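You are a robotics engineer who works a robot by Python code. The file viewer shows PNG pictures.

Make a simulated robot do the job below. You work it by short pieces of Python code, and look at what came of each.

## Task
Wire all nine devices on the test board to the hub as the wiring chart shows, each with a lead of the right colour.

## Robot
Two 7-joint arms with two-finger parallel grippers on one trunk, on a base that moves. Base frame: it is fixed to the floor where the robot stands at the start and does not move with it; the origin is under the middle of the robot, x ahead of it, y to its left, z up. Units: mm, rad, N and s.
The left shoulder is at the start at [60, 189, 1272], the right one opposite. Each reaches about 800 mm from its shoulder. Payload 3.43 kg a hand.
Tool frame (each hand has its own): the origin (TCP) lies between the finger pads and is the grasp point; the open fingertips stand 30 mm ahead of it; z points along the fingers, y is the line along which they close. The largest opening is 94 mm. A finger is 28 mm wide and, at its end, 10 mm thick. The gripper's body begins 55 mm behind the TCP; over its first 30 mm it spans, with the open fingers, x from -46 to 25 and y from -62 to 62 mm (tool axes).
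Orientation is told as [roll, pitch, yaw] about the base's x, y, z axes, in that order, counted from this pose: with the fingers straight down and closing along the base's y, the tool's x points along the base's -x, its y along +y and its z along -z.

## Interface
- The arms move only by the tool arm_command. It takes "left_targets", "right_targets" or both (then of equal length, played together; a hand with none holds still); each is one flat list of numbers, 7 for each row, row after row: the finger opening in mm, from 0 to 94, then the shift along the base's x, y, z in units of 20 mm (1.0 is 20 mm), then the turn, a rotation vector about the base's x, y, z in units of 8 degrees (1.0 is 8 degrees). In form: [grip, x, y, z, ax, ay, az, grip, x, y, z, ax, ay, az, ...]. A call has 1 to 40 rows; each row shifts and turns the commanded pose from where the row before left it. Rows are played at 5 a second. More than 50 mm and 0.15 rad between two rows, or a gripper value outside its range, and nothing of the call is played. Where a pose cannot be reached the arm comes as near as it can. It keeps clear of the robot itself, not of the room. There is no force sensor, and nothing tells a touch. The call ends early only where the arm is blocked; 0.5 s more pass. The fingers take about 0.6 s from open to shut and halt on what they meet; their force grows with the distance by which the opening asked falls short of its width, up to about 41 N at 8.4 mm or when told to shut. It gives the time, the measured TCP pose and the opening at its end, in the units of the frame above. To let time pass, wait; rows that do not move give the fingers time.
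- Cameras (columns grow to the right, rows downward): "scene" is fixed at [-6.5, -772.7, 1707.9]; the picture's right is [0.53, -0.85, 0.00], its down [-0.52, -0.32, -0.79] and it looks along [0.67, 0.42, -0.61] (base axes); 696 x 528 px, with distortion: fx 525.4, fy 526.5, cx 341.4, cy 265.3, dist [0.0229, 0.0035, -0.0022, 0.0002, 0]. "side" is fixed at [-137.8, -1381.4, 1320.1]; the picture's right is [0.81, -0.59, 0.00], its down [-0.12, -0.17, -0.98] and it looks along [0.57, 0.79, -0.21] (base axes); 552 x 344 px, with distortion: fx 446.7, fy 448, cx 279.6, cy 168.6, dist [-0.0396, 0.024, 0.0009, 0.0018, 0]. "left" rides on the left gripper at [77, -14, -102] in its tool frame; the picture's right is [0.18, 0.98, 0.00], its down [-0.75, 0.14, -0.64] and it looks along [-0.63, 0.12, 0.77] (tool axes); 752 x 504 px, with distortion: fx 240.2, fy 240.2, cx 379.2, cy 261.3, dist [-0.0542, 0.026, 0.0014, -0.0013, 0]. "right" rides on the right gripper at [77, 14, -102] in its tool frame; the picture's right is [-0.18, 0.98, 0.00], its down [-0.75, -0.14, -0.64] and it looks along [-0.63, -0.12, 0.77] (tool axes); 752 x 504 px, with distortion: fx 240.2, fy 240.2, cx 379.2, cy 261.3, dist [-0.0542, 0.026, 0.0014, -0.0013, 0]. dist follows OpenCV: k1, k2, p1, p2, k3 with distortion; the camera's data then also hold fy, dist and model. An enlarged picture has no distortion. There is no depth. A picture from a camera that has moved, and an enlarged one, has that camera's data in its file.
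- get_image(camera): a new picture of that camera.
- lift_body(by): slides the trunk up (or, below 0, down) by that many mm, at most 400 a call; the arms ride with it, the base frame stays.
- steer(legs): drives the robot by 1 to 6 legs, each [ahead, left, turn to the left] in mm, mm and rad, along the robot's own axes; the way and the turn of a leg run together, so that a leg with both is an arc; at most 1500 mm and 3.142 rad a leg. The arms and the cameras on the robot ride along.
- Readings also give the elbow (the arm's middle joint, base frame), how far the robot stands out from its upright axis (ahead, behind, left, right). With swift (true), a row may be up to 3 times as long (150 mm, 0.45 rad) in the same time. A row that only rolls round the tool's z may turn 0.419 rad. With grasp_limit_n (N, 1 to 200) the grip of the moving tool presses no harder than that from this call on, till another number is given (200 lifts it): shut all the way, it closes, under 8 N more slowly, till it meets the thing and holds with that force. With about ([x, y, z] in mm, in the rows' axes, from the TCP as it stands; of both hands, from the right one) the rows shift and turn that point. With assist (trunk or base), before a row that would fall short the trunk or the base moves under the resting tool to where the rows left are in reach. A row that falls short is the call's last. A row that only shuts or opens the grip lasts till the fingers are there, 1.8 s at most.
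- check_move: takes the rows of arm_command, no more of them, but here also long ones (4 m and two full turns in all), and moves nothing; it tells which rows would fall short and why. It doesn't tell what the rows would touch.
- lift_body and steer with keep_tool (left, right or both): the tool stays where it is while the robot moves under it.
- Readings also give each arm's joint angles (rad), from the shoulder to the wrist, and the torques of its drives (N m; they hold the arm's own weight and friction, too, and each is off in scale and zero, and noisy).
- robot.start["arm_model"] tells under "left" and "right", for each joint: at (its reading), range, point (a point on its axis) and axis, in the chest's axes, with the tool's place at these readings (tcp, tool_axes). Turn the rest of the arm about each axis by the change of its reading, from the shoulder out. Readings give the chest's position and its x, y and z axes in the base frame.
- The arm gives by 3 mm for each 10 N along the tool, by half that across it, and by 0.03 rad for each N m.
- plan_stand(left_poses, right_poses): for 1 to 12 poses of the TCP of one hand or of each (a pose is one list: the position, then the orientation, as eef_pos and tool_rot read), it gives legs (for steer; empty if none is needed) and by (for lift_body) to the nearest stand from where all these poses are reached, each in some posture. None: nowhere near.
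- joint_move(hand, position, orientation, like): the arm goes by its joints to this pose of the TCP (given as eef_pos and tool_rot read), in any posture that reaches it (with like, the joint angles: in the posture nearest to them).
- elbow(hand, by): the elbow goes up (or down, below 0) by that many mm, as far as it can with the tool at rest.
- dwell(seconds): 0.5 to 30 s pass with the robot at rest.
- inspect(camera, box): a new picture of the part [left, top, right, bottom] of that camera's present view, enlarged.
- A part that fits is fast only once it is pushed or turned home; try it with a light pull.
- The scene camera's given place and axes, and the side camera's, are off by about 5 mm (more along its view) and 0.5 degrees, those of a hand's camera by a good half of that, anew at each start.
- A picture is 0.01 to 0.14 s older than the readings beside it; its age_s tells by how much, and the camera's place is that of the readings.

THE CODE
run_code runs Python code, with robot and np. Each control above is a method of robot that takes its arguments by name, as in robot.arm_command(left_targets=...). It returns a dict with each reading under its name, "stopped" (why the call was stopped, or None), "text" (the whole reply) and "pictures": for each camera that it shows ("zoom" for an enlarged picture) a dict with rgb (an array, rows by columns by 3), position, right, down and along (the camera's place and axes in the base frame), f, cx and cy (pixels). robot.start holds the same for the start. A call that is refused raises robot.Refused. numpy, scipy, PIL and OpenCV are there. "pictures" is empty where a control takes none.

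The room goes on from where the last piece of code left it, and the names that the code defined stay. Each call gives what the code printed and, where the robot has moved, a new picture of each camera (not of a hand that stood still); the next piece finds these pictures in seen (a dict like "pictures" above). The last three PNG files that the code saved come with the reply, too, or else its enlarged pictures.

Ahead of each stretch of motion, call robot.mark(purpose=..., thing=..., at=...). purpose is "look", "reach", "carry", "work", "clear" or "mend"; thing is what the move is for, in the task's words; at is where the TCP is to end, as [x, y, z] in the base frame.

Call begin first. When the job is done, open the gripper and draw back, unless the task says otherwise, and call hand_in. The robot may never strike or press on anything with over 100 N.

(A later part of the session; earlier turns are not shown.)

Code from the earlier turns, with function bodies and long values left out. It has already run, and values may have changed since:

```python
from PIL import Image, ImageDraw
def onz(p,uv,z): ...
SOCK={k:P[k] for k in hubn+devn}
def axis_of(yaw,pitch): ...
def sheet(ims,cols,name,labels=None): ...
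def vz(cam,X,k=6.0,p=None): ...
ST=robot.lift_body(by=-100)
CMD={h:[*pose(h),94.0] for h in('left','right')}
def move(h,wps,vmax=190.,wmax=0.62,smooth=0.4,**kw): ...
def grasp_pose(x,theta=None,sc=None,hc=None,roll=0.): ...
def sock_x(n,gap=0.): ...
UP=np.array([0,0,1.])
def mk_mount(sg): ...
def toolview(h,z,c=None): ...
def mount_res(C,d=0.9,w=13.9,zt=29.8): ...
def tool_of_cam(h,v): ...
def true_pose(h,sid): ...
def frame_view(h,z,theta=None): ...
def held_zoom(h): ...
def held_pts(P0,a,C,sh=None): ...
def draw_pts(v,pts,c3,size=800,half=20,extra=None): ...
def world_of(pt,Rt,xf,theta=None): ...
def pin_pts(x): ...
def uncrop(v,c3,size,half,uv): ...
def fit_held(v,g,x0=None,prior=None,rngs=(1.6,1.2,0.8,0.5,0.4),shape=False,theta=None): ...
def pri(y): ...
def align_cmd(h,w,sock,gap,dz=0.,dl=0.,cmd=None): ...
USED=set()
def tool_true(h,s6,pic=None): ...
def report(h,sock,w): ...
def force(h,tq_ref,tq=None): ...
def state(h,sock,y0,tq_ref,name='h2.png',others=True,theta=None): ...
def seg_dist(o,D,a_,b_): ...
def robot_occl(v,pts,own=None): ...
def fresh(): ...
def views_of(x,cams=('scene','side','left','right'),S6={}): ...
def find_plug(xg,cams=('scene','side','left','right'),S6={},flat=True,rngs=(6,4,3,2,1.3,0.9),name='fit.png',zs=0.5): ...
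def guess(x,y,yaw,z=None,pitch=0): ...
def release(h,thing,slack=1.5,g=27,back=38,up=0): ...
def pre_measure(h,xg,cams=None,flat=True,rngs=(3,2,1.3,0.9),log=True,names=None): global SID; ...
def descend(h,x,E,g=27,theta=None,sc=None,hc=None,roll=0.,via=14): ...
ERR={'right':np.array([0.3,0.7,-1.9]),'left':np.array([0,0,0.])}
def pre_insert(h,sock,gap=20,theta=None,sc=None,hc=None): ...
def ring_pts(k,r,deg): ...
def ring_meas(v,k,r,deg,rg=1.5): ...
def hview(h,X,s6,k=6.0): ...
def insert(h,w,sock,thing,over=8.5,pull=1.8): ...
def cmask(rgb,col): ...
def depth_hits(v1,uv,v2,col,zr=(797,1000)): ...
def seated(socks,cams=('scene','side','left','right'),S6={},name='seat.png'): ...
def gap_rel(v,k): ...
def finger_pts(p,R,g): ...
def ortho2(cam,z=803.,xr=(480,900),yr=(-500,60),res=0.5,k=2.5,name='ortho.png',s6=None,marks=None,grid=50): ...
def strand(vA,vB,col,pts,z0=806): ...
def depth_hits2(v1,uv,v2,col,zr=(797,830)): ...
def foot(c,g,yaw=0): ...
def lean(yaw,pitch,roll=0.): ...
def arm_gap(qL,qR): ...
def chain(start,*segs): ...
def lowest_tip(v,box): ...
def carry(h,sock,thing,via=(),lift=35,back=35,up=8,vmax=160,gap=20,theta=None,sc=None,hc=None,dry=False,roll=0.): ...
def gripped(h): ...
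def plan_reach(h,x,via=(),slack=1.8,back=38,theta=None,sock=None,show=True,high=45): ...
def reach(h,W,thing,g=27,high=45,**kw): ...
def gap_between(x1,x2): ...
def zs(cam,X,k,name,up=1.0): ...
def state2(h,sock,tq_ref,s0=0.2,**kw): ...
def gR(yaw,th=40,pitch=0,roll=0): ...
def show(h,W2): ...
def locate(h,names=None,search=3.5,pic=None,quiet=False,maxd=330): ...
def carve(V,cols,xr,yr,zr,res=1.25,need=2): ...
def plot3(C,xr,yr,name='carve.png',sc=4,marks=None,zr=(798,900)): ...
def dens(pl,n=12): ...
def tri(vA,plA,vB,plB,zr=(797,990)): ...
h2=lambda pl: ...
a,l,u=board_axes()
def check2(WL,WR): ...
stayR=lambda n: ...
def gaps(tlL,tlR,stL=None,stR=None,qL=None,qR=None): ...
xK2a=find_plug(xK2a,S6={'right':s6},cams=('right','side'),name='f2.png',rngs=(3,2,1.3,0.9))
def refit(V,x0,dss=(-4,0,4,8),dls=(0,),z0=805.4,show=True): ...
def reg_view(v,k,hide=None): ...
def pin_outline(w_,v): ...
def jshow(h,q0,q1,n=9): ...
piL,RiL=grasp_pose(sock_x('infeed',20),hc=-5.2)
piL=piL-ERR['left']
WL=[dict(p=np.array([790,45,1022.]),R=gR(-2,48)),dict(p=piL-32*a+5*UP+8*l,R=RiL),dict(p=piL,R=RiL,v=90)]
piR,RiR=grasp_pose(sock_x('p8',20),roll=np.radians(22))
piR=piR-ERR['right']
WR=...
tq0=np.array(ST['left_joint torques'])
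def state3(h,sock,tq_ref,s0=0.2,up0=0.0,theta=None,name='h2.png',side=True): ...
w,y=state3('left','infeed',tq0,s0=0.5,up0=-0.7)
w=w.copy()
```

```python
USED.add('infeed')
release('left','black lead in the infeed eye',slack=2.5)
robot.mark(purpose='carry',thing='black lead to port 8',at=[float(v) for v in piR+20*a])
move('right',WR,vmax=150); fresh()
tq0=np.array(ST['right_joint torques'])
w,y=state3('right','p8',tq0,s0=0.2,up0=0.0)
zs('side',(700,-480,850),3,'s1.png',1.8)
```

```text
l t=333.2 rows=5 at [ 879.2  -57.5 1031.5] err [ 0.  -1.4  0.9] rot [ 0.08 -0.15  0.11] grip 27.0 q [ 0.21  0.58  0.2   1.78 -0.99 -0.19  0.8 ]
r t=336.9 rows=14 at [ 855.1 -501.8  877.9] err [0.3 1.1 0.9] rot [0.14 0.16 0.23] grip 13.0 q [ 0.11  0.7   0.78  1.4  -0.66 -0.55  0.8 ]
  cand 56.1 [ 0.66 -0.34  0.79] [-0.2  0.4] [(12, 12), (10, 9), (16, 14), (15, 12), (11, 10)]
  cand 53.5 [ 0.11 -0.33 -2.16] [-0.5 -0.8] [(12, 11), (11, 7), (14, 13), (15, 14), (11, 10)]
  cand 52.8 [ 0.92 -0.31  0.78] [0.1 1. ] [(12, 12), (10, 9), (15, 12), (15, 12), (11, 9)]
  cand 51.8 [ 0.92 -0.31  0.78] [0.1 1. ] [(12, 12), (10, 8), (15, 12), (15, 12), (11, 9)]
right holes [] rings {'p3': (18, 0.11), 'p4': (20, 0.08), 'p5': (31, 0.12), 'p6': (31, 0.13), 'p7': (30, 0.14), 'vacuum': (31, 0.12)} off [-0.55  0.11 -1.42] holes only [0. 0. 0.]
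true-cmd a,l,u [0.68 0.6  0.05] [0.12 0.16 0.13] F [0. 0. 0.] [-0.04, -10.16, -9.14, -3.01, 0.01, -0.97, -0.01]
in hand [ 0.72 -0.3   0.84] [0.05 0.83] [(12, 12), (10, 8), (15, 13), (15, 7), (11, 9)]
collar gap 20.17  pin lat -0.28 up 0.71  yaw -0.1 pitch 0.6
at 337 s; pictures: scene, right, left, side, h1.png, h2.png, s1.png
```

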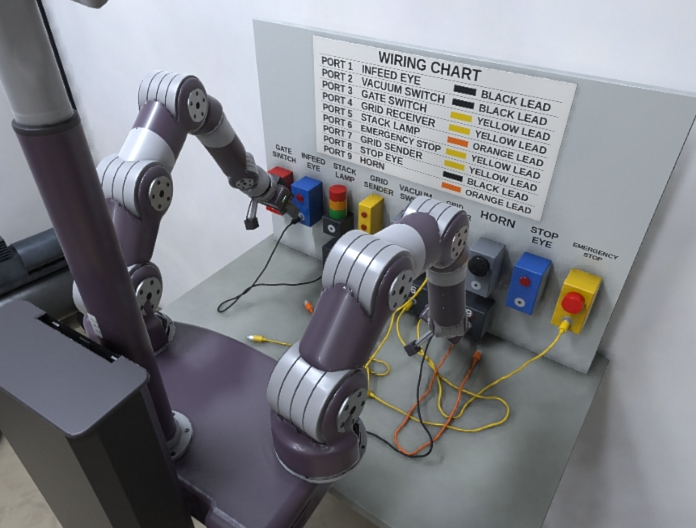

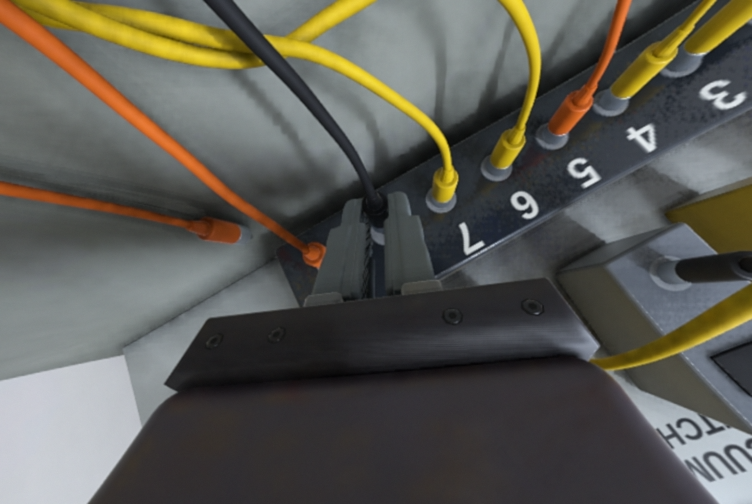

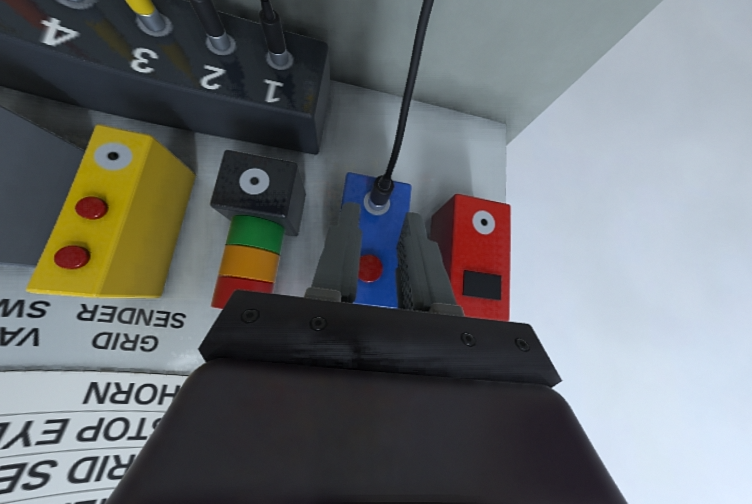

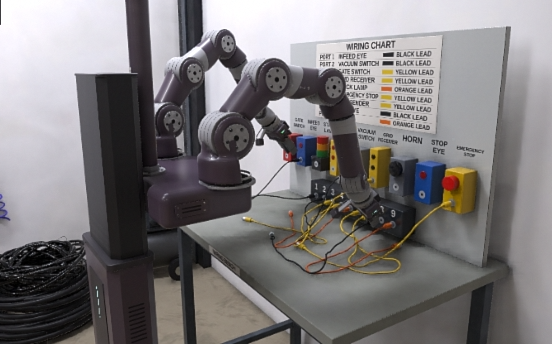

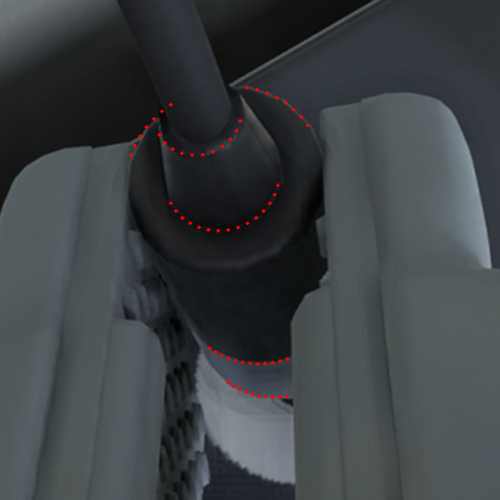

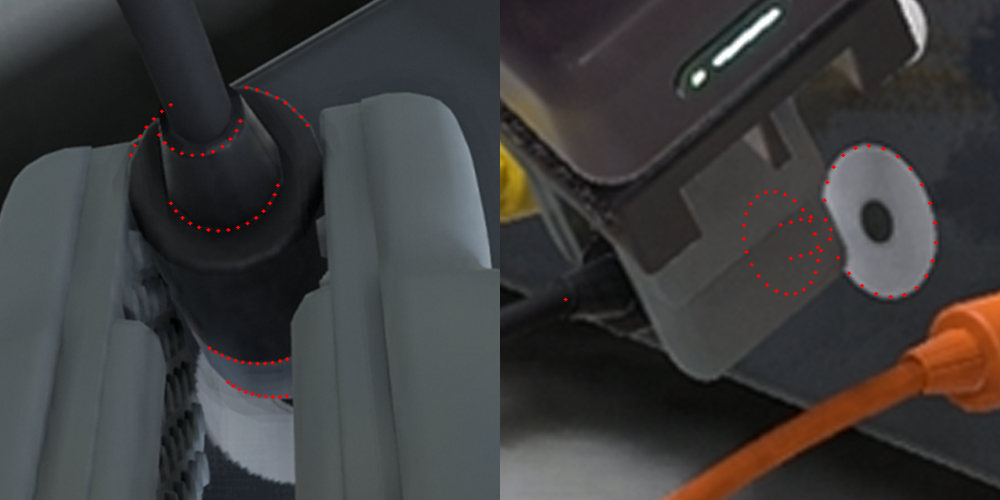

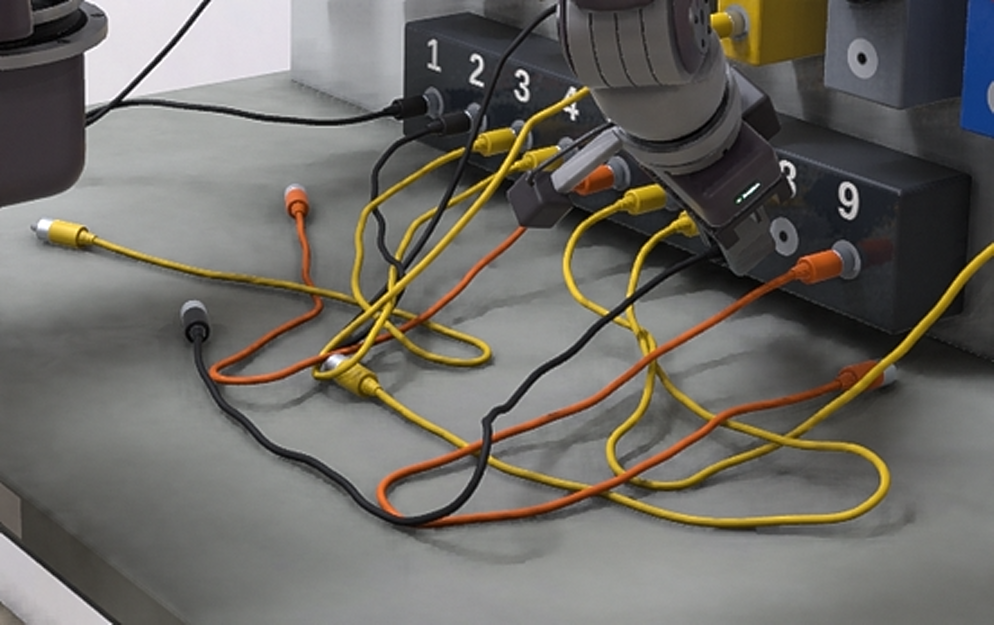

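```python
insert('right',w,'p8','black lead into port 8',over=9.5,pull=2.2)
w2,y3=state('right','p8',y,tq0,others=False)
USED.add('p8')
sR,O=locate('right',quiet=True)
xO2a=find_plug(guess(870,-610,0),S6={'right':sR},name='f1.png',flat=False,rngs=(10,7,5,3,2,1.3,0.9))
xK2a=find_plug(xK2a,cams=('side',),name='f2.png',rngs=(10,7,5,3,2,1.3,0.9))
zs('scene',(700,-560,820),3.2,'s3.png',1.5)
```

```text
r t=339.5 rows=11 at [ 876.5 -503.   877.7] err [3.5 0.9 1. ] rot [-0.16  0.01  0.07] grip 13.0 q [ 0.11  0.76  0.71  1.35 -0.72 -0.5   0.87]
right holes [] rings {'p3': (18, 0.13), 'p4': (19, 0.06), 'p5': (31, 0.11), 'p6': (31, 0.15), 'p7': (30, 0.13), 'vacuum': (31, 0.11)} off [ 0.01 -0.48  0.64] holes only [0. 0. 0.]
true-cmd a,l,u [ 3.39  0.76 -0.44] [-0.17 -0.03  0.13] F [-3.  -2.4  2. ] [0.78, -10.62, -8.28, -2.35, 0.1, -0.63, -0.06]
in hand [ 0.87 -0.11  1.05] [0.08 1.52] [(11, 11), (10, 10), (15, 13), (15, 14), (11, 5)]
collar gap -0.75  pin lat 0.10 up -0.01  yaw -0.2 pitch 0.9
plug front [ 864.27 -602.43  814.88] centre [ 848.65 -603.86  811.69] yaw/pitch [ 5.26 11.5 ] (96, 0.7) ['scene', 'side', 'right']
plug front [ 613.3  -289.29  799.96] centre [ 604.99 -301.66  805.79] yaw/pitch [ 56.13 -21.35] (52, 0.77) ['side']
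at 340 s; pictures: scene, right, side, f1.png, f2.png, s3.png
```

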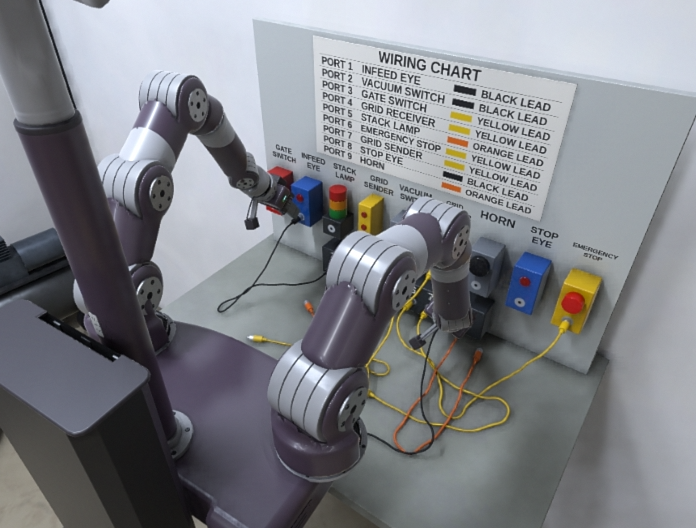

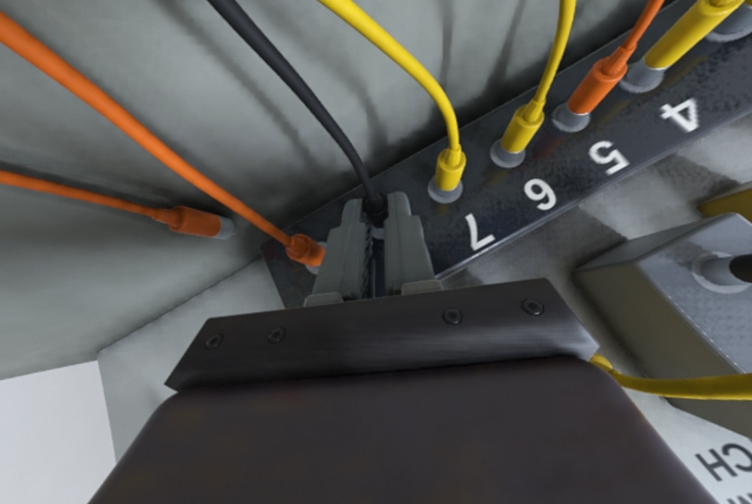

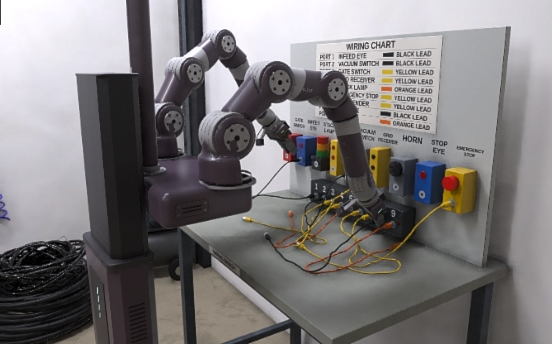

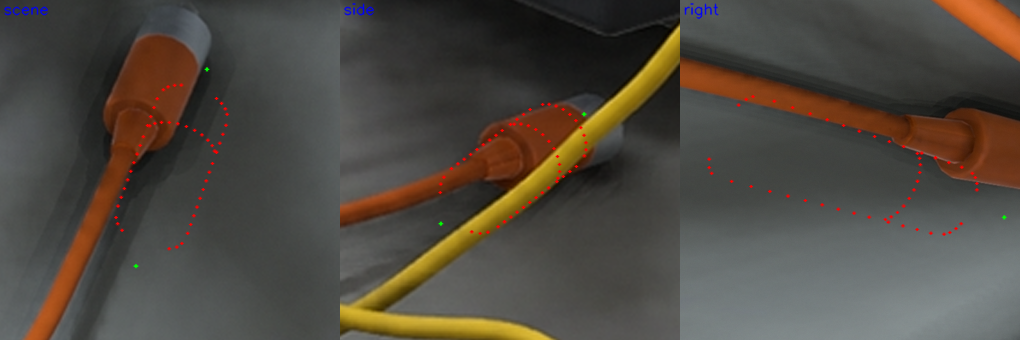

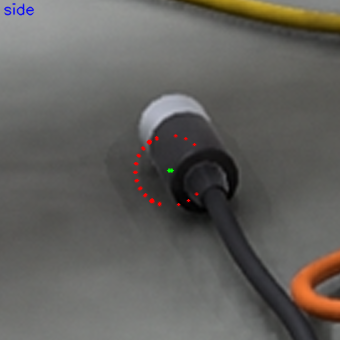

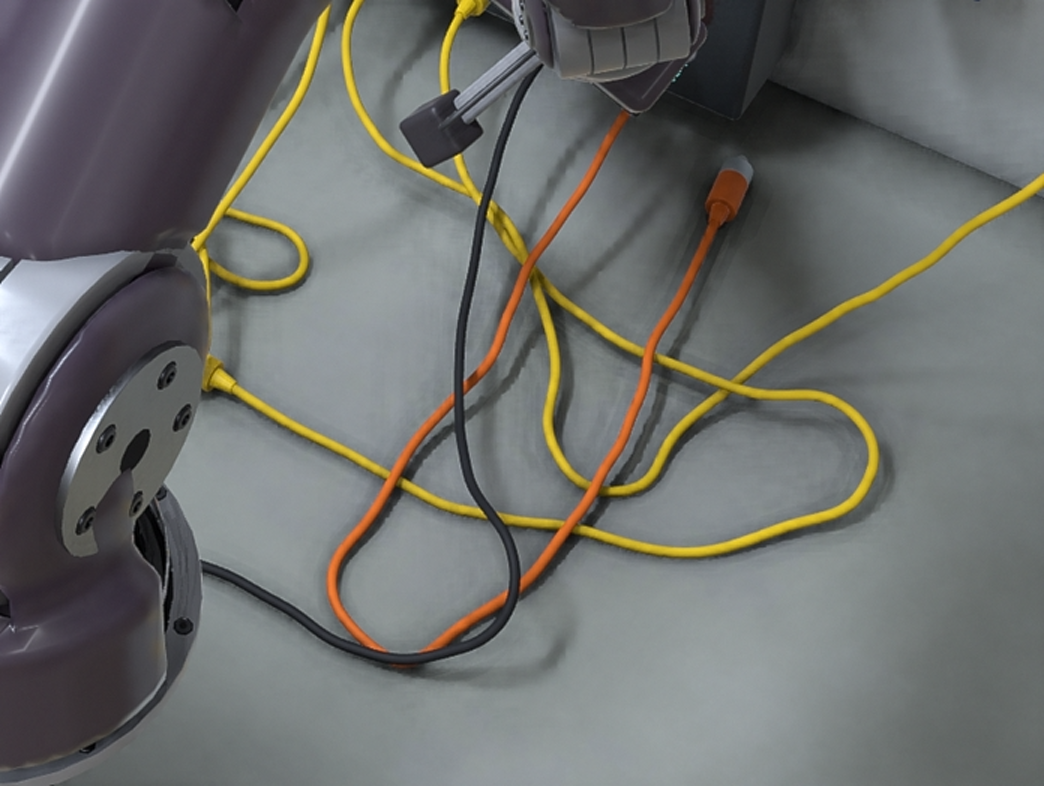

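```python
vS=vz('scene',np.array([700,-560,820.]),3.2)
pf=onz(vS,np.array([[738/1.5,165/1.5],[722/1.5,210/1.5]]),806.); print(pf); d=pf[0]-pf[1]
xO2a=find_plug(guess(pf[0,0],pf[0,1],np.degrees(np.arctan2(d[1],d[0])),z=805.6,pitch=-4),S6={'right':sR},name='f1.png',flat=False,rngs=(5,3,2,1.3,0.9))
pc,Rc,_=CMD['right']; pg,Rg=grasp_pose(xO2a); pg=pg-ERR['right']
WO=[dict(p=pc+2.5*a-38*Rc[:,2],R=Rc),dict(p=np.array([838,-560,912.]),R=gR(0,40,0,10)),dict(p=pg+45*UP,R=Rg)]
pi_,Ri=grasp_pose(sock_x('horn',20))
show('right',WO+[dict(p=pg,R=Rg),dict(p=pg+40*UP-14*a,R=Rg),dict(p=np.array([822,-570,960.]),R=gR(0,46)),dict(p=pi_-26*a+3*UP,R=Ri),dict(p=pi_,R=Ri),dict(p=pi_+29*a,R=Ri)])
```

```text
[[ 894.13 -589.53  806.  ]
 [ 861.87 -593.31  806.  ]]
plug front [ 891.85 -589.97  805.55] centre [ 875.93 -591.33  806.36] yaw/pitch [ 4.91 -2.88] (159, 0.91) ['scene', 'side', 'right']
every row is in reach
    [ 0.14  0.63  0.74  1.47 -0.75 -0.52  0.86  0.    0.  ] phi 163
    [ 0.21  0.53  0.81  1.47 -0.68 -0.43  0.58  0.    0.  ] phi 161
    [ 0.24  0.67  0.79  1.29 -0.69 -0.3   0.41  0.    0.  ] phi 158
    [ 0.24  0.8   0.84  1.16 -0.62 -0.34  0.33  0.    0.  ] phi 160
    [ 0.24  0.63  0.86  1.3  -0.64 -0.33  0.34  0.    0.  ] phi 160
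    [ 0.18  0.23  1.04  1.5  -0.3  -0.44  0.15  0.    0.  ] phi 159
    [ 0.07  0.12  0.98  1.5  -0.03 -0.16  0.02  0.02  0.  ] phi 149
    [ 0.07  0.22  0.94  1.4  -0.03 -0.11  0.03  0.09  0.  ] phi 146
    [ 0.07  0.32  0.87  1.3  -0.07 -0.05  0.06  0.02  0.  ] phi 143
arm gap [299, 303, 309, 314, 308, 296, 292, 292, 291]
[ 851. -513.  904.] cam [ 727. -504.  937.] wrist [ 721. -563. 1047.]
[ 838. -560.  912.] cam [ 713. -551.  943.] wrist [ 709. -587. 1063.]
[ 858. -593.  878.] cam [ 734. -590.  913.] wrist [ 737. -603. 1037.]
[ 858. -593.  833.] cam [ 734. -590.  868.] wrist [ 737. -603.  992.]
[ 844. -592.  873.] cam [ 720. -589.  908.] wrist [ 724. -603. 1032.]
[ 822. -570.  960.] cam [ 695. -556.  975.] wrist [ 678. -570. 1099.]
[ 828. -543. 1001.] cam [ 704. -522. 1030.] wrist [ 700. -535. 1154.]
[ 854. -545.  998.] cam [ 730. -523. 1027.] wrist [ 725. -537. 1151.]
[ 883. -547.  998.] cam [ 759. -525. 1027.] wrist [ 754. -539. 1151.]
at 340 s; pictures: scene, side, f1.png
```

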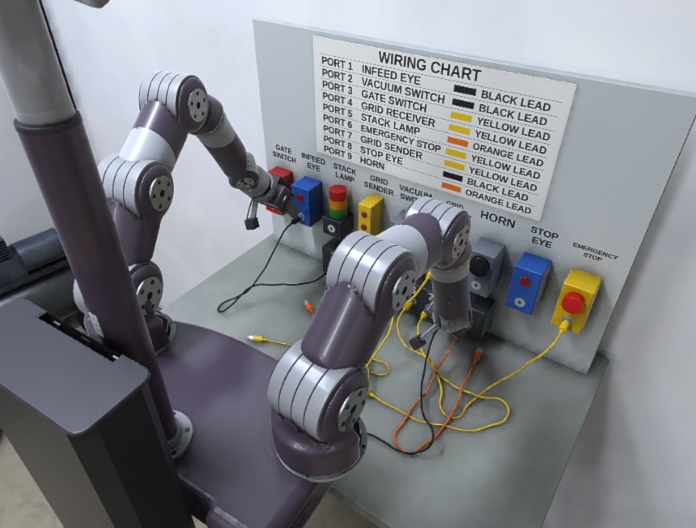

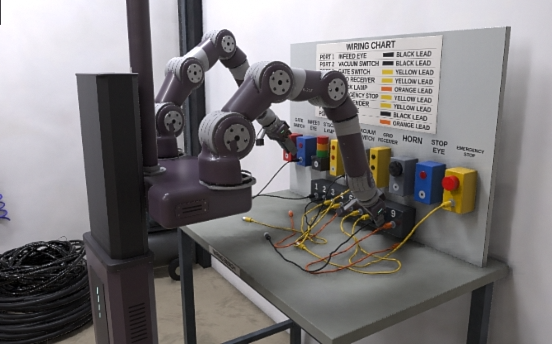

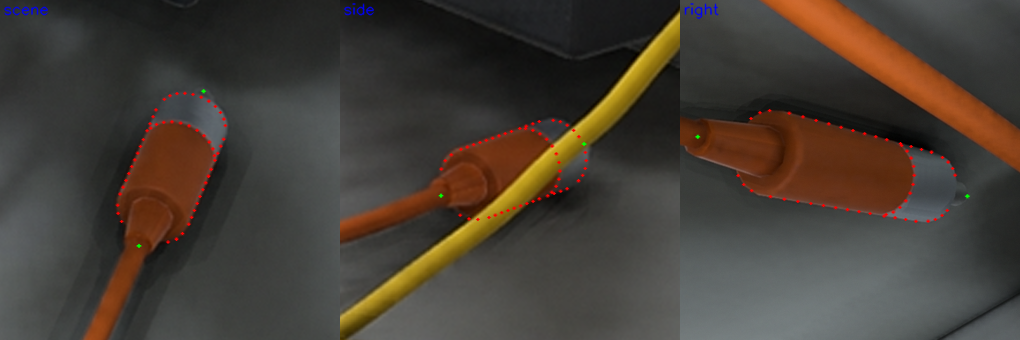

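```python
TH2=np.radians(44)
pg,Rg=grasp_pose(xO2a,TH2); pg=pg-ERR['right']
WO=[dict(p=np.array([836,-560,912.]),R=gR(0,42,0,10)),dict(p=pg+45*UP-6*a,R=Rg,v=130)]
release('right','black lead in port 8',slack=2.5,g=22)
reach('right',WO,'orange lead',g=25)
x,E,s6=pre_measure('right',xO2a,flat=False)
def hand_outline(p,R,g):
    pts=[]
    for sg in(1,-1):
        for yy in(g/2,g/2+10):
            pts+=[[xx,sg*yy,30] for xx in np.linspace(-14,14,8)]+[[xx,sg*yy,zz] for xx in(-14,14) for zz in np.linspace(-55,30,22)]
    pts+=[[-46,yy,zz] for yy in np.linspace(-40,40,5) for zz in(-55,-85)]
    return p+np.array(pts,float)@R.T
def circ(k,s_,h_,r): 
    t=np.linspace(0,2*np.pi,30,endpoint=False); return SOCK[k]+s_*a+h_*u+r*(np.outer(np.cos(t),u)+np.outer(np.sin(t),l))
picL=seen['left']
ims=[]
for c in('side','scene'):
    v=vz(c,SOCK['horn']+[0,0,25.]); ims.append(draw_pts(v,np.r_[circ('horn',0,45,20),circ('horn',-15,45,20),ring_pts('horn',11.1,np.arange(0,360,20.))[0]],SOCK['horn']+[0,0,25.],600,55))
sheet(ims,2,'f2.png')
```

```text
r t=341.0 rows=5 at [ 852.6 -513.2  904.6] err [1.8 0.3 0.6] rot [0.28 0.27 0.19] grip 22.0 q [ 0.14  0.63  0.74  1.48 -0.75 -0.52  0.87]
r t=342.7 rows=6 at [ 850.9 -592.3  879.3] err [1.4 0.6 1.9] rot [0.16 0.11 0.05] grip 25.0 q [ 0.25  0.63  0.87  1.32 -0.56 -0.42  0.27]
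right holes [] rings {'p5': (16, 0.03), 'p6': (19, 0.06), 'p7': (31, 0.09), 'p8': (31, 0.09)} off [ 0.51 -0.19 -0.23] holes only [0. 0. 0.]
true-cmd [1.19 0.95 0.48] [0.22 0.05 0.01] read-cmd [1.37 0.59 1.85]
plug front [ 892.44 -589.81  805.44] centre [ 876.51 -591.04  806.13] yaw/pitch [ 4.38 -2.48] (108, 0.84) ['right', 'side']
at 343 s; pictures: scene, right, side, fit.png, f2.png
```

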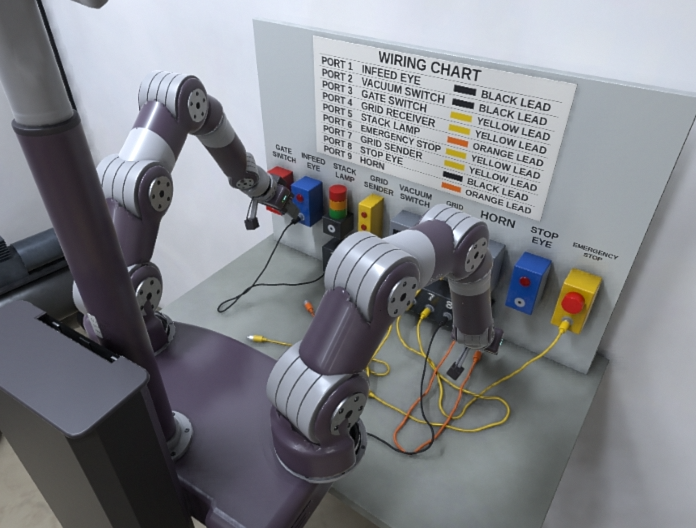

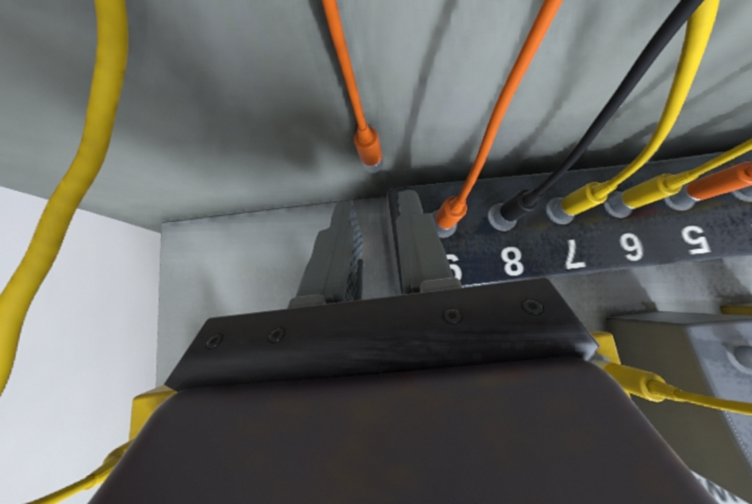

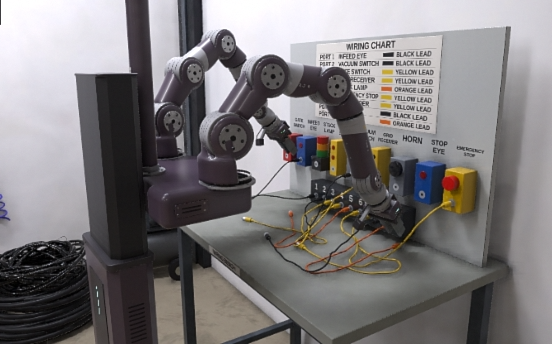

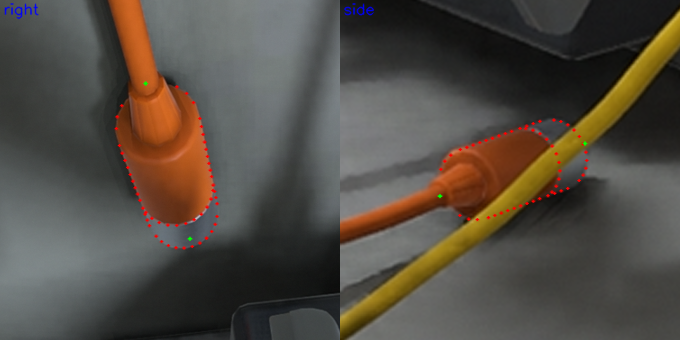

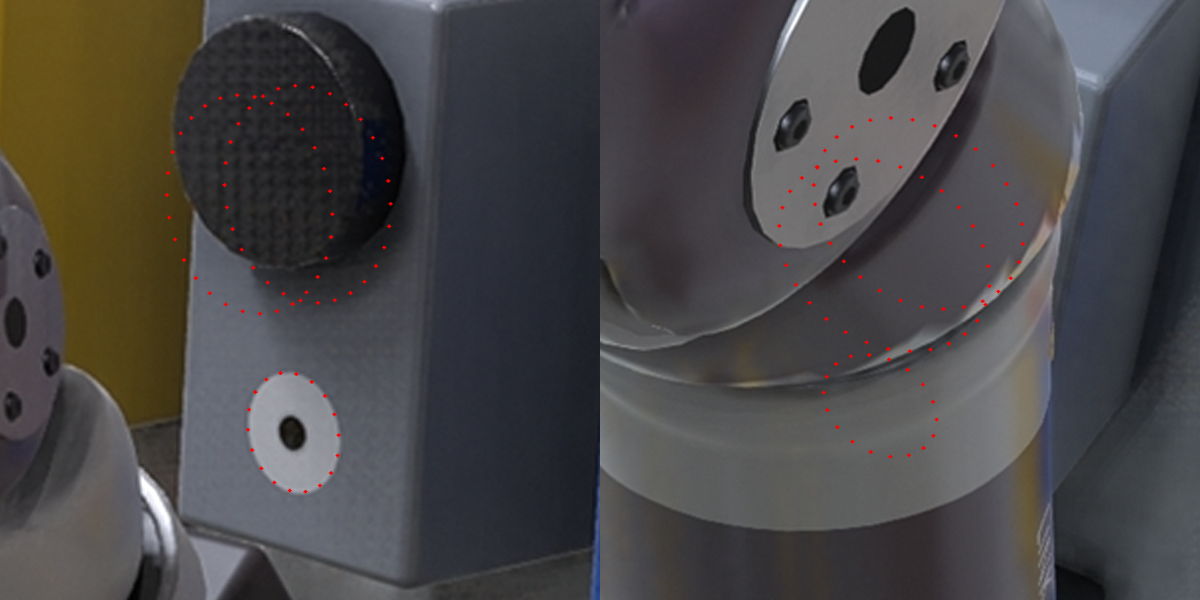

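```python
descend('right',x,E,g=25,theta=TH2)
if gripped('right'):
    p0,R_,_=CMD['right']
    carry('right','horn','orange lead to the horn',lift=6,back=26,up=3,theta=TH2,via=[dict(p=p0+40*UP-18*a,R=R_,v=110),dict(p=np.array([820,-575,955.]),R=gR(0,48))])
    tq0=np.array(ST['right_joint torques'])
    w,y=state3('right','horn',tq0,s0=0.2,up0=0.0,theta=TH2)
```

```text
r t=344.5 rows=6 at [ 857.5 -594.2  834.1] err [ 1.3 -0.8  2.5] rot [0.38 0.16 0.25] grip 13.5 q [ 0.24  0.79  0.88  1.18 -0.5  -0.46  0.21]
every row is in reach
r t=346.9 rows=10 at [ 852.  -543.8  999.3] err [1.9 1.3 2. ] rot [-0.21 -0.05  0.17] grip 13.3 q [ 0.06  0.2   0.95  1.47 -0.01 -0.25  0.01]
  cand 59.4 [ 0.69 -0.07  0.73] [0.3 0. ] [(12, 12), (10, 10), (16, 16), (15, 13), (11, 9)]
  cand 58.4 [ 0.64 -0.06  0.74] [ 0.3 -0. ] [(12, 12), (10, 10), (16, 16), (15, 12), (11, 9)]
  cand 57.4 [ 0.63 -0.04  0.77] [0.3 0. ] [(12, 12), (10, 9), (16, 16), (15, 12), (11, 9)]
  cand 57.4 [ 0.65 -0.05  0.73] [ 0.3 -0. ] [(12, 12), (10, 10), (16, 16), (15, 11), (11, 9)]
right holes ['stopeye'] rings {'p5': (31, 0.12), 'p6': (31, 0.13), 'p7': (32, 0.13), 'p8': (31, 0.12), 'p9': (31, 0.12), 'vacuum': (32, 0.09), 'receiver': (30, 0.14), 'stopeye': (45, 0.11), 'estop': (31, 0.21)} off [-0.7  -0.27  0.45] holes only [-0.37 -0.68  0.32]
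true-cmd a,l,u [ 1.55  0.88 -0.03] [-0.15 -0.08  0.1 ] F [0. 0. 0.] [-0.33, -8.41, -9.99, -4.23, -0.04, -1.04, -0.02]
in hand [ 0.73 -0.08  0.72] [0.26 0.02] [(12, 12), (10, 9), (16, 16), (15, 12), (11, 9)]
collar gap 19.15  pin lat 0.46 up 0.76  yaw 0.4 pitch 0.1
at 347 s; pictures: scene, right, side, h1.png, h2.png
```

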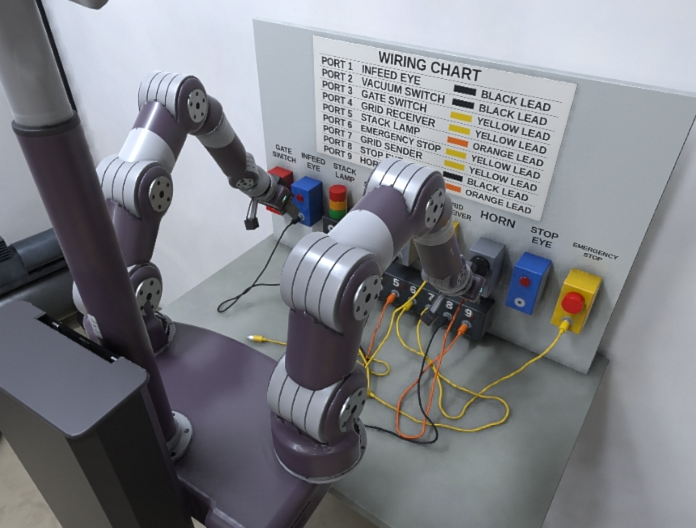

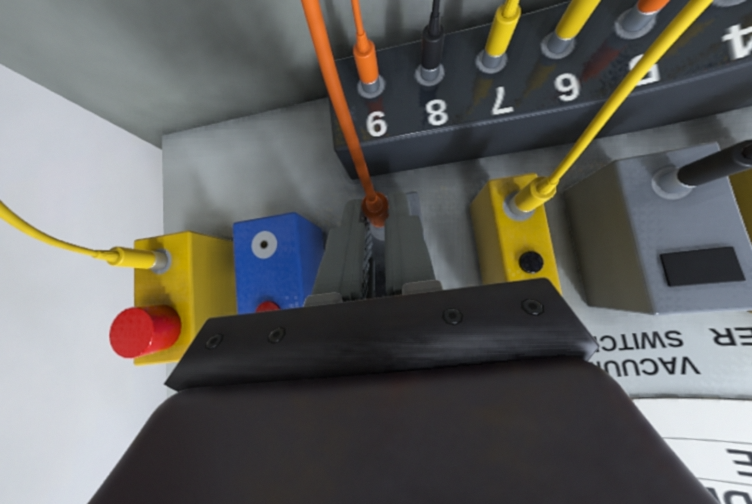

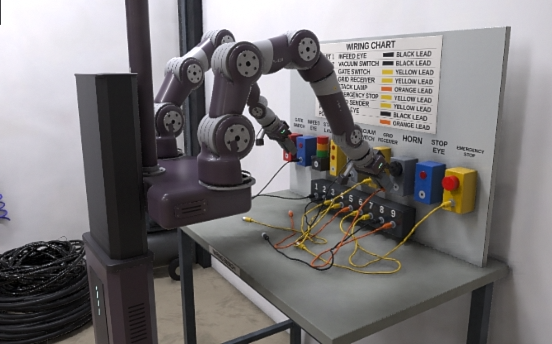

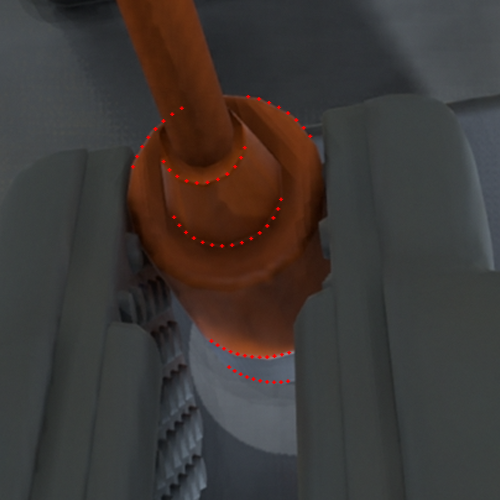

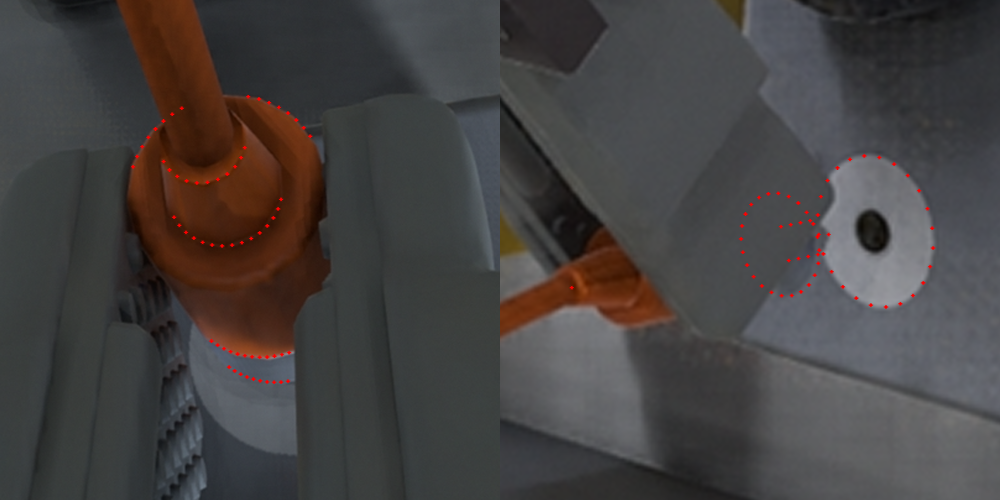

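```python
insert('right',w,'horn','orange lead into the horn',over=9.5,pull=2.2)
w2,y3=state('right','horn',y,tq0,others=False,theta=TH2)
USED.add('horn')
vD=zs('side',(640,-420,820),3.5,'s1.png',2.0)
zs('scene',(700,-560,840),3.2,'s3.png',1.5)
```

```text
r t=349.1 rows=10 at [ 871.4 -545.1  998.3] err [4.4 1.2 1.7] rot [0.26 0.1  0.1 ] grip 13.3 q [ 0.07  0.26  0.91  1.41 -0.02 -0.2   0.02]
right holes ['stopeye'] rings {'p7': (32, 0.15), 'p8': (31, 0.13), 'p9': (31, 0.11), 'vacuum': (32, 0.1), 'receiver': (30, 0.12), 'stopeye': (45, 0.12), 'estop': (31, 0.21)} off [ 0.72 -0.51  0.34] holes only [0.16 0.13 0.18]
true-cmd a,l,u [ 4.58  0.76 -0.18] [0.25 0.12 0.08] F [-8.5 -1.4  4.6] [0.29, -9.2, -9.53, -3.12, 0.05, -0.24, -0.03]
in hand [ 0.77 -0.11  0.89] [0.2  0.47] [(12, 11), (10, 10), (16, 16), (15, 12), (11, 9)]
collar gap -0.76  pin lat 0.01 up -0.09  yaw -0.1 pitch 0.2
at 349 s; pictures: scene, right, side, h2.png, s1.png, s3.png
```

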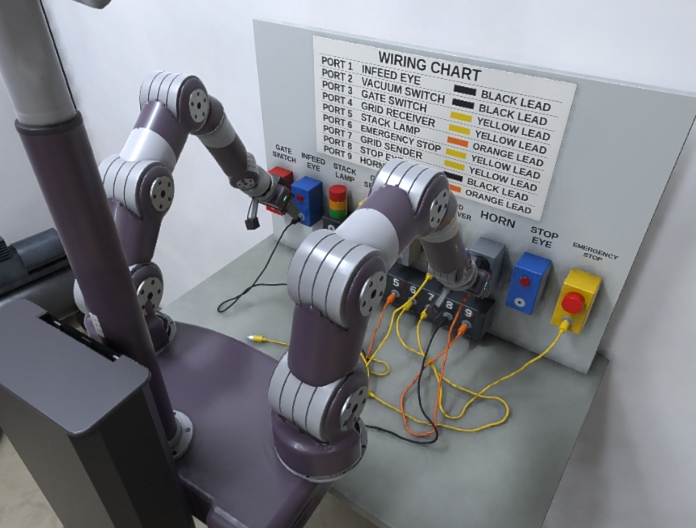

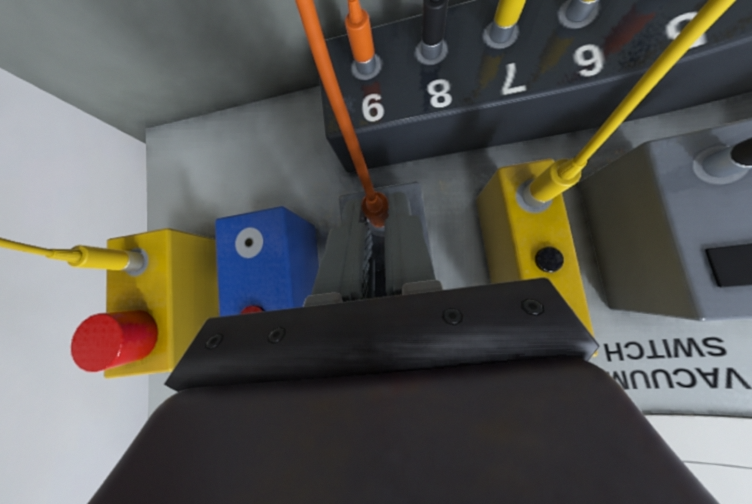

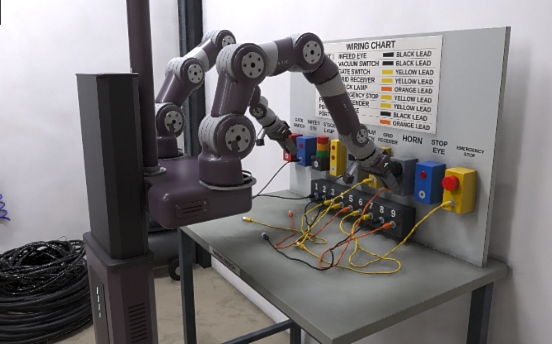

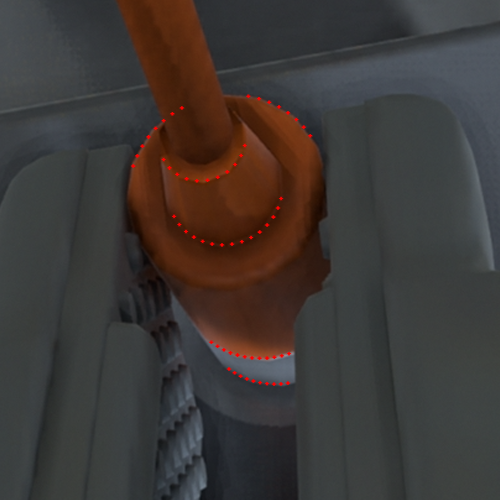

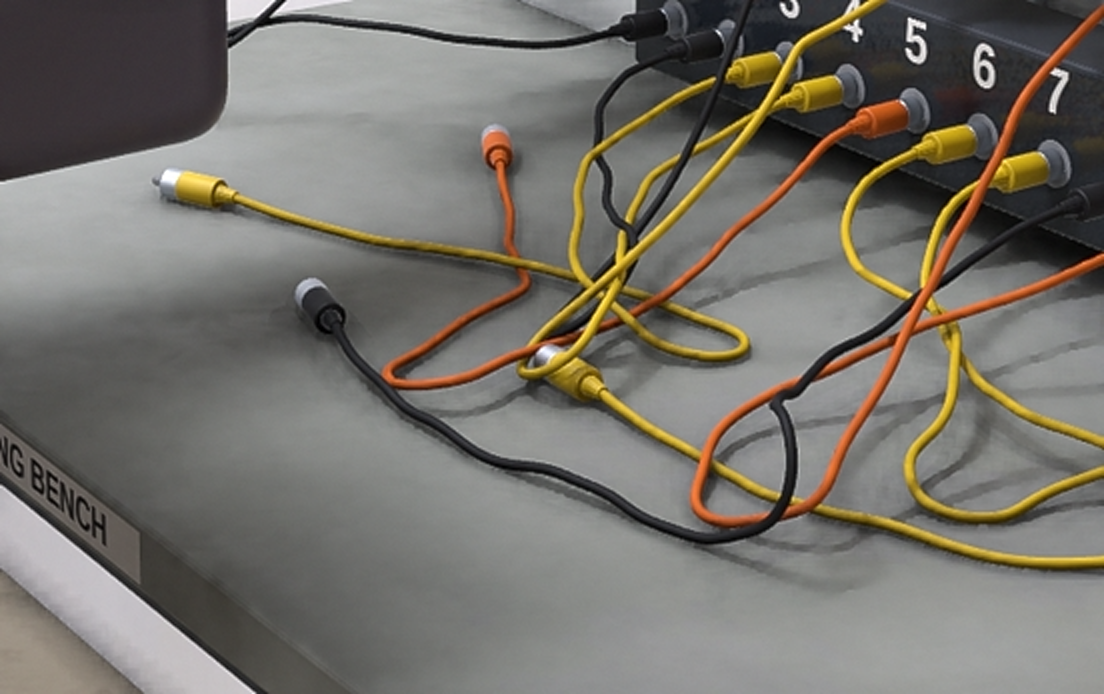

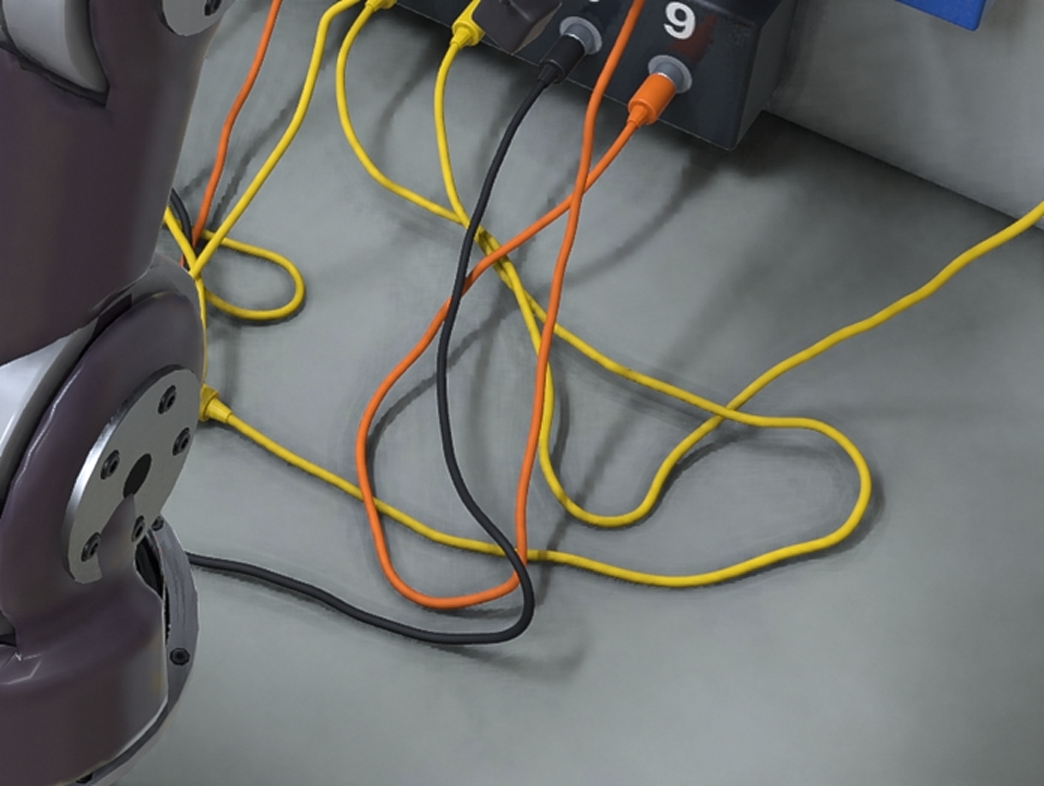

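```python
pf=onz(vD,h2([(307,291),(331,317)]),805.6); print(pf); d=pf[0]-pf[1]
xK2a=find_plug(guess(pf[0,0],pf[0,1],np.degrees(np.arctan2(d[1],d[0]))),cams=('side',),name='f2.png',rngs=(3,2,1.3,0.9))
pc,Rc,_=CMD['right']; pg,Rg=grasp_pose(xK2a,TH2); pg=pg-ERR['right']
WK=[dict(p=pc+3*a-38*Rc[:,2],R=Rc),dict(p=np.array([750,-490,1010.]),R=gR(20,48)),dict(p=np.array([640,-380,945.]),R=gR(58,46)),dict(p=pg+42*UP,R=Rg)]
pi_,Ri=grasp_pose(sock_x('stopeye',20),TH2)
CK=[dict(p=pg+35*UP,R=Rg),dict(p=np.array([595,-420,950.]),R=gR(62,38)),dict(p=np.array([640,-590,1010.]),R=gR(32,42)),dict(p=np.array([740,-650,1025.]),R=gR(6,46)),dict(p=pi_-30*a+6*UP,R=Ri),dict(p=pi_,R=Ri),dict(p=pi_+29*a,R=Ri)]
show('right',WK+[dict(p=pg,R=Rg)]+CK)
```

```text
[[ 613.96 -274.14  805.6 ]
 [ 604.46 -306.98  805.6 ]]
plug front [ 613.32 -278.    805.76] centre [ 608.27 -293.18  805.49] yaw/pitch [71.59  0.96] (54, 0.78) ['side']
every row is in reach
    [ 0.07  0.13  0.92  1.52  0.   -0.19 -0.    0.    0.  ] phi 147
    [ 0.12 -0.04  1.    1.88 -0.66 -0.58  0.25  0.    0.  ] phi 162
    [-0.03  0.05  1.15  1.92 -1.   -0.79  0.03  0.    0.  ] phi 178
    [-0.29  0.28  1.29  1.66 -0.89 -0.84 -0.1   0.    0.  ] phi 185
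    [-0.29  0.45  1.34  1.5  -0.85 -0.87 -0.15  0.    0.  ] phi 188
    [-0.29  0.31  1.3   1.63 -0.88 -0.85 -0.11  0.    0.  ] phi 186
    [ 0.11 -0.02  1.06  2.1  -1.19 -0.66  0.    0.    0.  ] phi 180
    [ 0.72  0.03  0.75  2.16 -1.51 -0.7   0.31  0.    0.  ] phi 168
    [ 0.57  0.09  0.77  1.91 -1.01 -0.55  0.43  0.    0.  ] phi 159
    [ 0.36  0.24  0.81  1.63 -0.64 -0.35  0.4   0.    0.  ] phi 153
    [ 0.33  0.35  0.75  1.54 -0.67 -0.3   0.45  0.07  0.  ] phi 151
    [ 0.31  0.46  0.65  1.47 -0.75 -0.26  0.55  0.    0.  ] phi 148
arm gap [292, 295, 285, 244, 247, 245, 294, 298, 301, 302, 305, 308]
[ 844. -545. 1024.] cam [ 719. -522. 1044.] wrist [ 705. -535. 1168.]
[ 750. -490. 1010.] cam [ 626. -520. 1021.] wrist [ 610. -541. 1144.]
[ 640. -380.  945.] cam [ 561. -480.  960.] wrist [ 564. -502. 1084.]
[ 600. -313.  872.] cam [ 547. -429.  890.] wrist [ 556. -447. 1014.]
[ 600. -313.  830.] cam [ 547. -429.  848.] wrist [ 556. -447.  972.]
[ 600. -313.  865.] cam [ 547. -429.  883.] wrist [ 556. -447. 1007.]
[ 595. -420.  950.] cam [ 525. -522.  983.] wrist [ 537. -529. 1108.]
[ 640. -590. 1010.] cam [ 526. -645. 1034.] wrist [ 527. -661. 1159.]
[ 740. -650. 1025.] cam [ 612. -649. 1040.] wrist [ 597. -665. 1164.]
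[ 816. -641. 1003.] cam [ 690. -619. 1023.] wrist [ 677. -632. 1147.]
[ 846. -643.  997.] cam [ 720. -621. 1017.] wrist [ 707. -634. 1141.]
[ 874. -644.  997.] cam [ 749. -623. 1017.] wrist [ 736. -636. 1141.]
at 349 s; pictures: scene, side, f2.png
```

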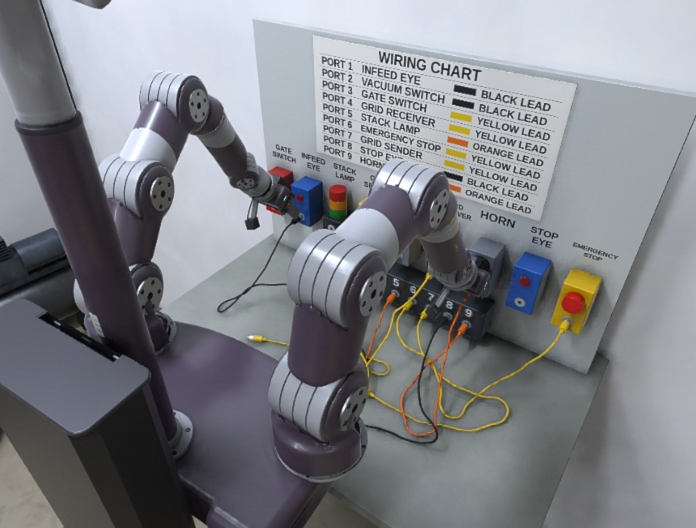

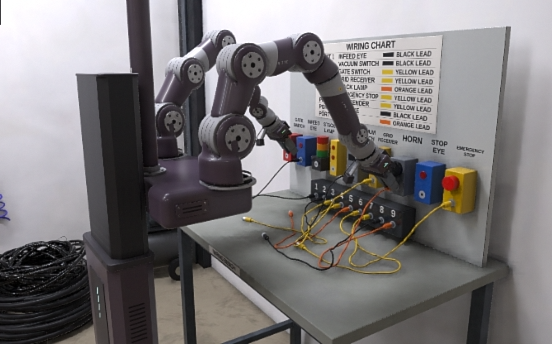

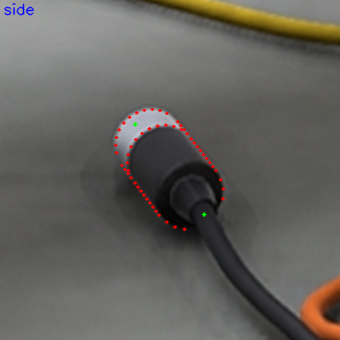

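```python
pg,Rg=grasp_pose(xK2a); pg=pg-ERR['right']
WK=[dict(p=np.array([750,-490,1010.]),R=gR(20,48)),dict(p=np.array([640,-380,945.]),R=gR(58,44)),dict(p=pg+42*UP,R=Rg,v=150)]
release('right','orange lead in the horn',slack=3.0)
reach('right',WK,'black lead',high=42)
x,E,s6=pre_measure('right',xK2a,cams=('right','side'))
ortho2('right',z=805,xr=(560,800),yr=(-480,-200),res=0.3,k=3,s6=s6,grid=20)
```

```text
r t=350.6 rows=5 at [ 845.2 -545.9 1027.4] err [ 1.5 -1.2  3.4] rot [0.26 0.1  0.1 ] grip 27.5 q [ 0.07  0.12  0.92  1.53 -0.03 -0.19  0.03]
r t=353.9 rows=15 at [ 601.4 -311.1  874.8] err [ 0.5 -0.1  1.8] rot [0.26 0.05 0.08] grip 27.5 q [-0.34  0.25  1.25  1.7  -0.86 -0.76 -0.07]
right holes [] rings {} off [0. 0. 0.] holes only [0. 0. 0.]
true-cmd [ 1.79 -0.31  0.35] [0.22 0.06 0.13] read-cmd [ 0.47 -0.08  1.84]
plug front [ 613.79 -277.98  805.05] centre [ 608.77 -293.17  804.82] yaw/pitch [71.71  0.82] (108, 0.68) ['right', 'side']
at 354 s; pictures: scene, right, side, fit.png, ortho.png
```

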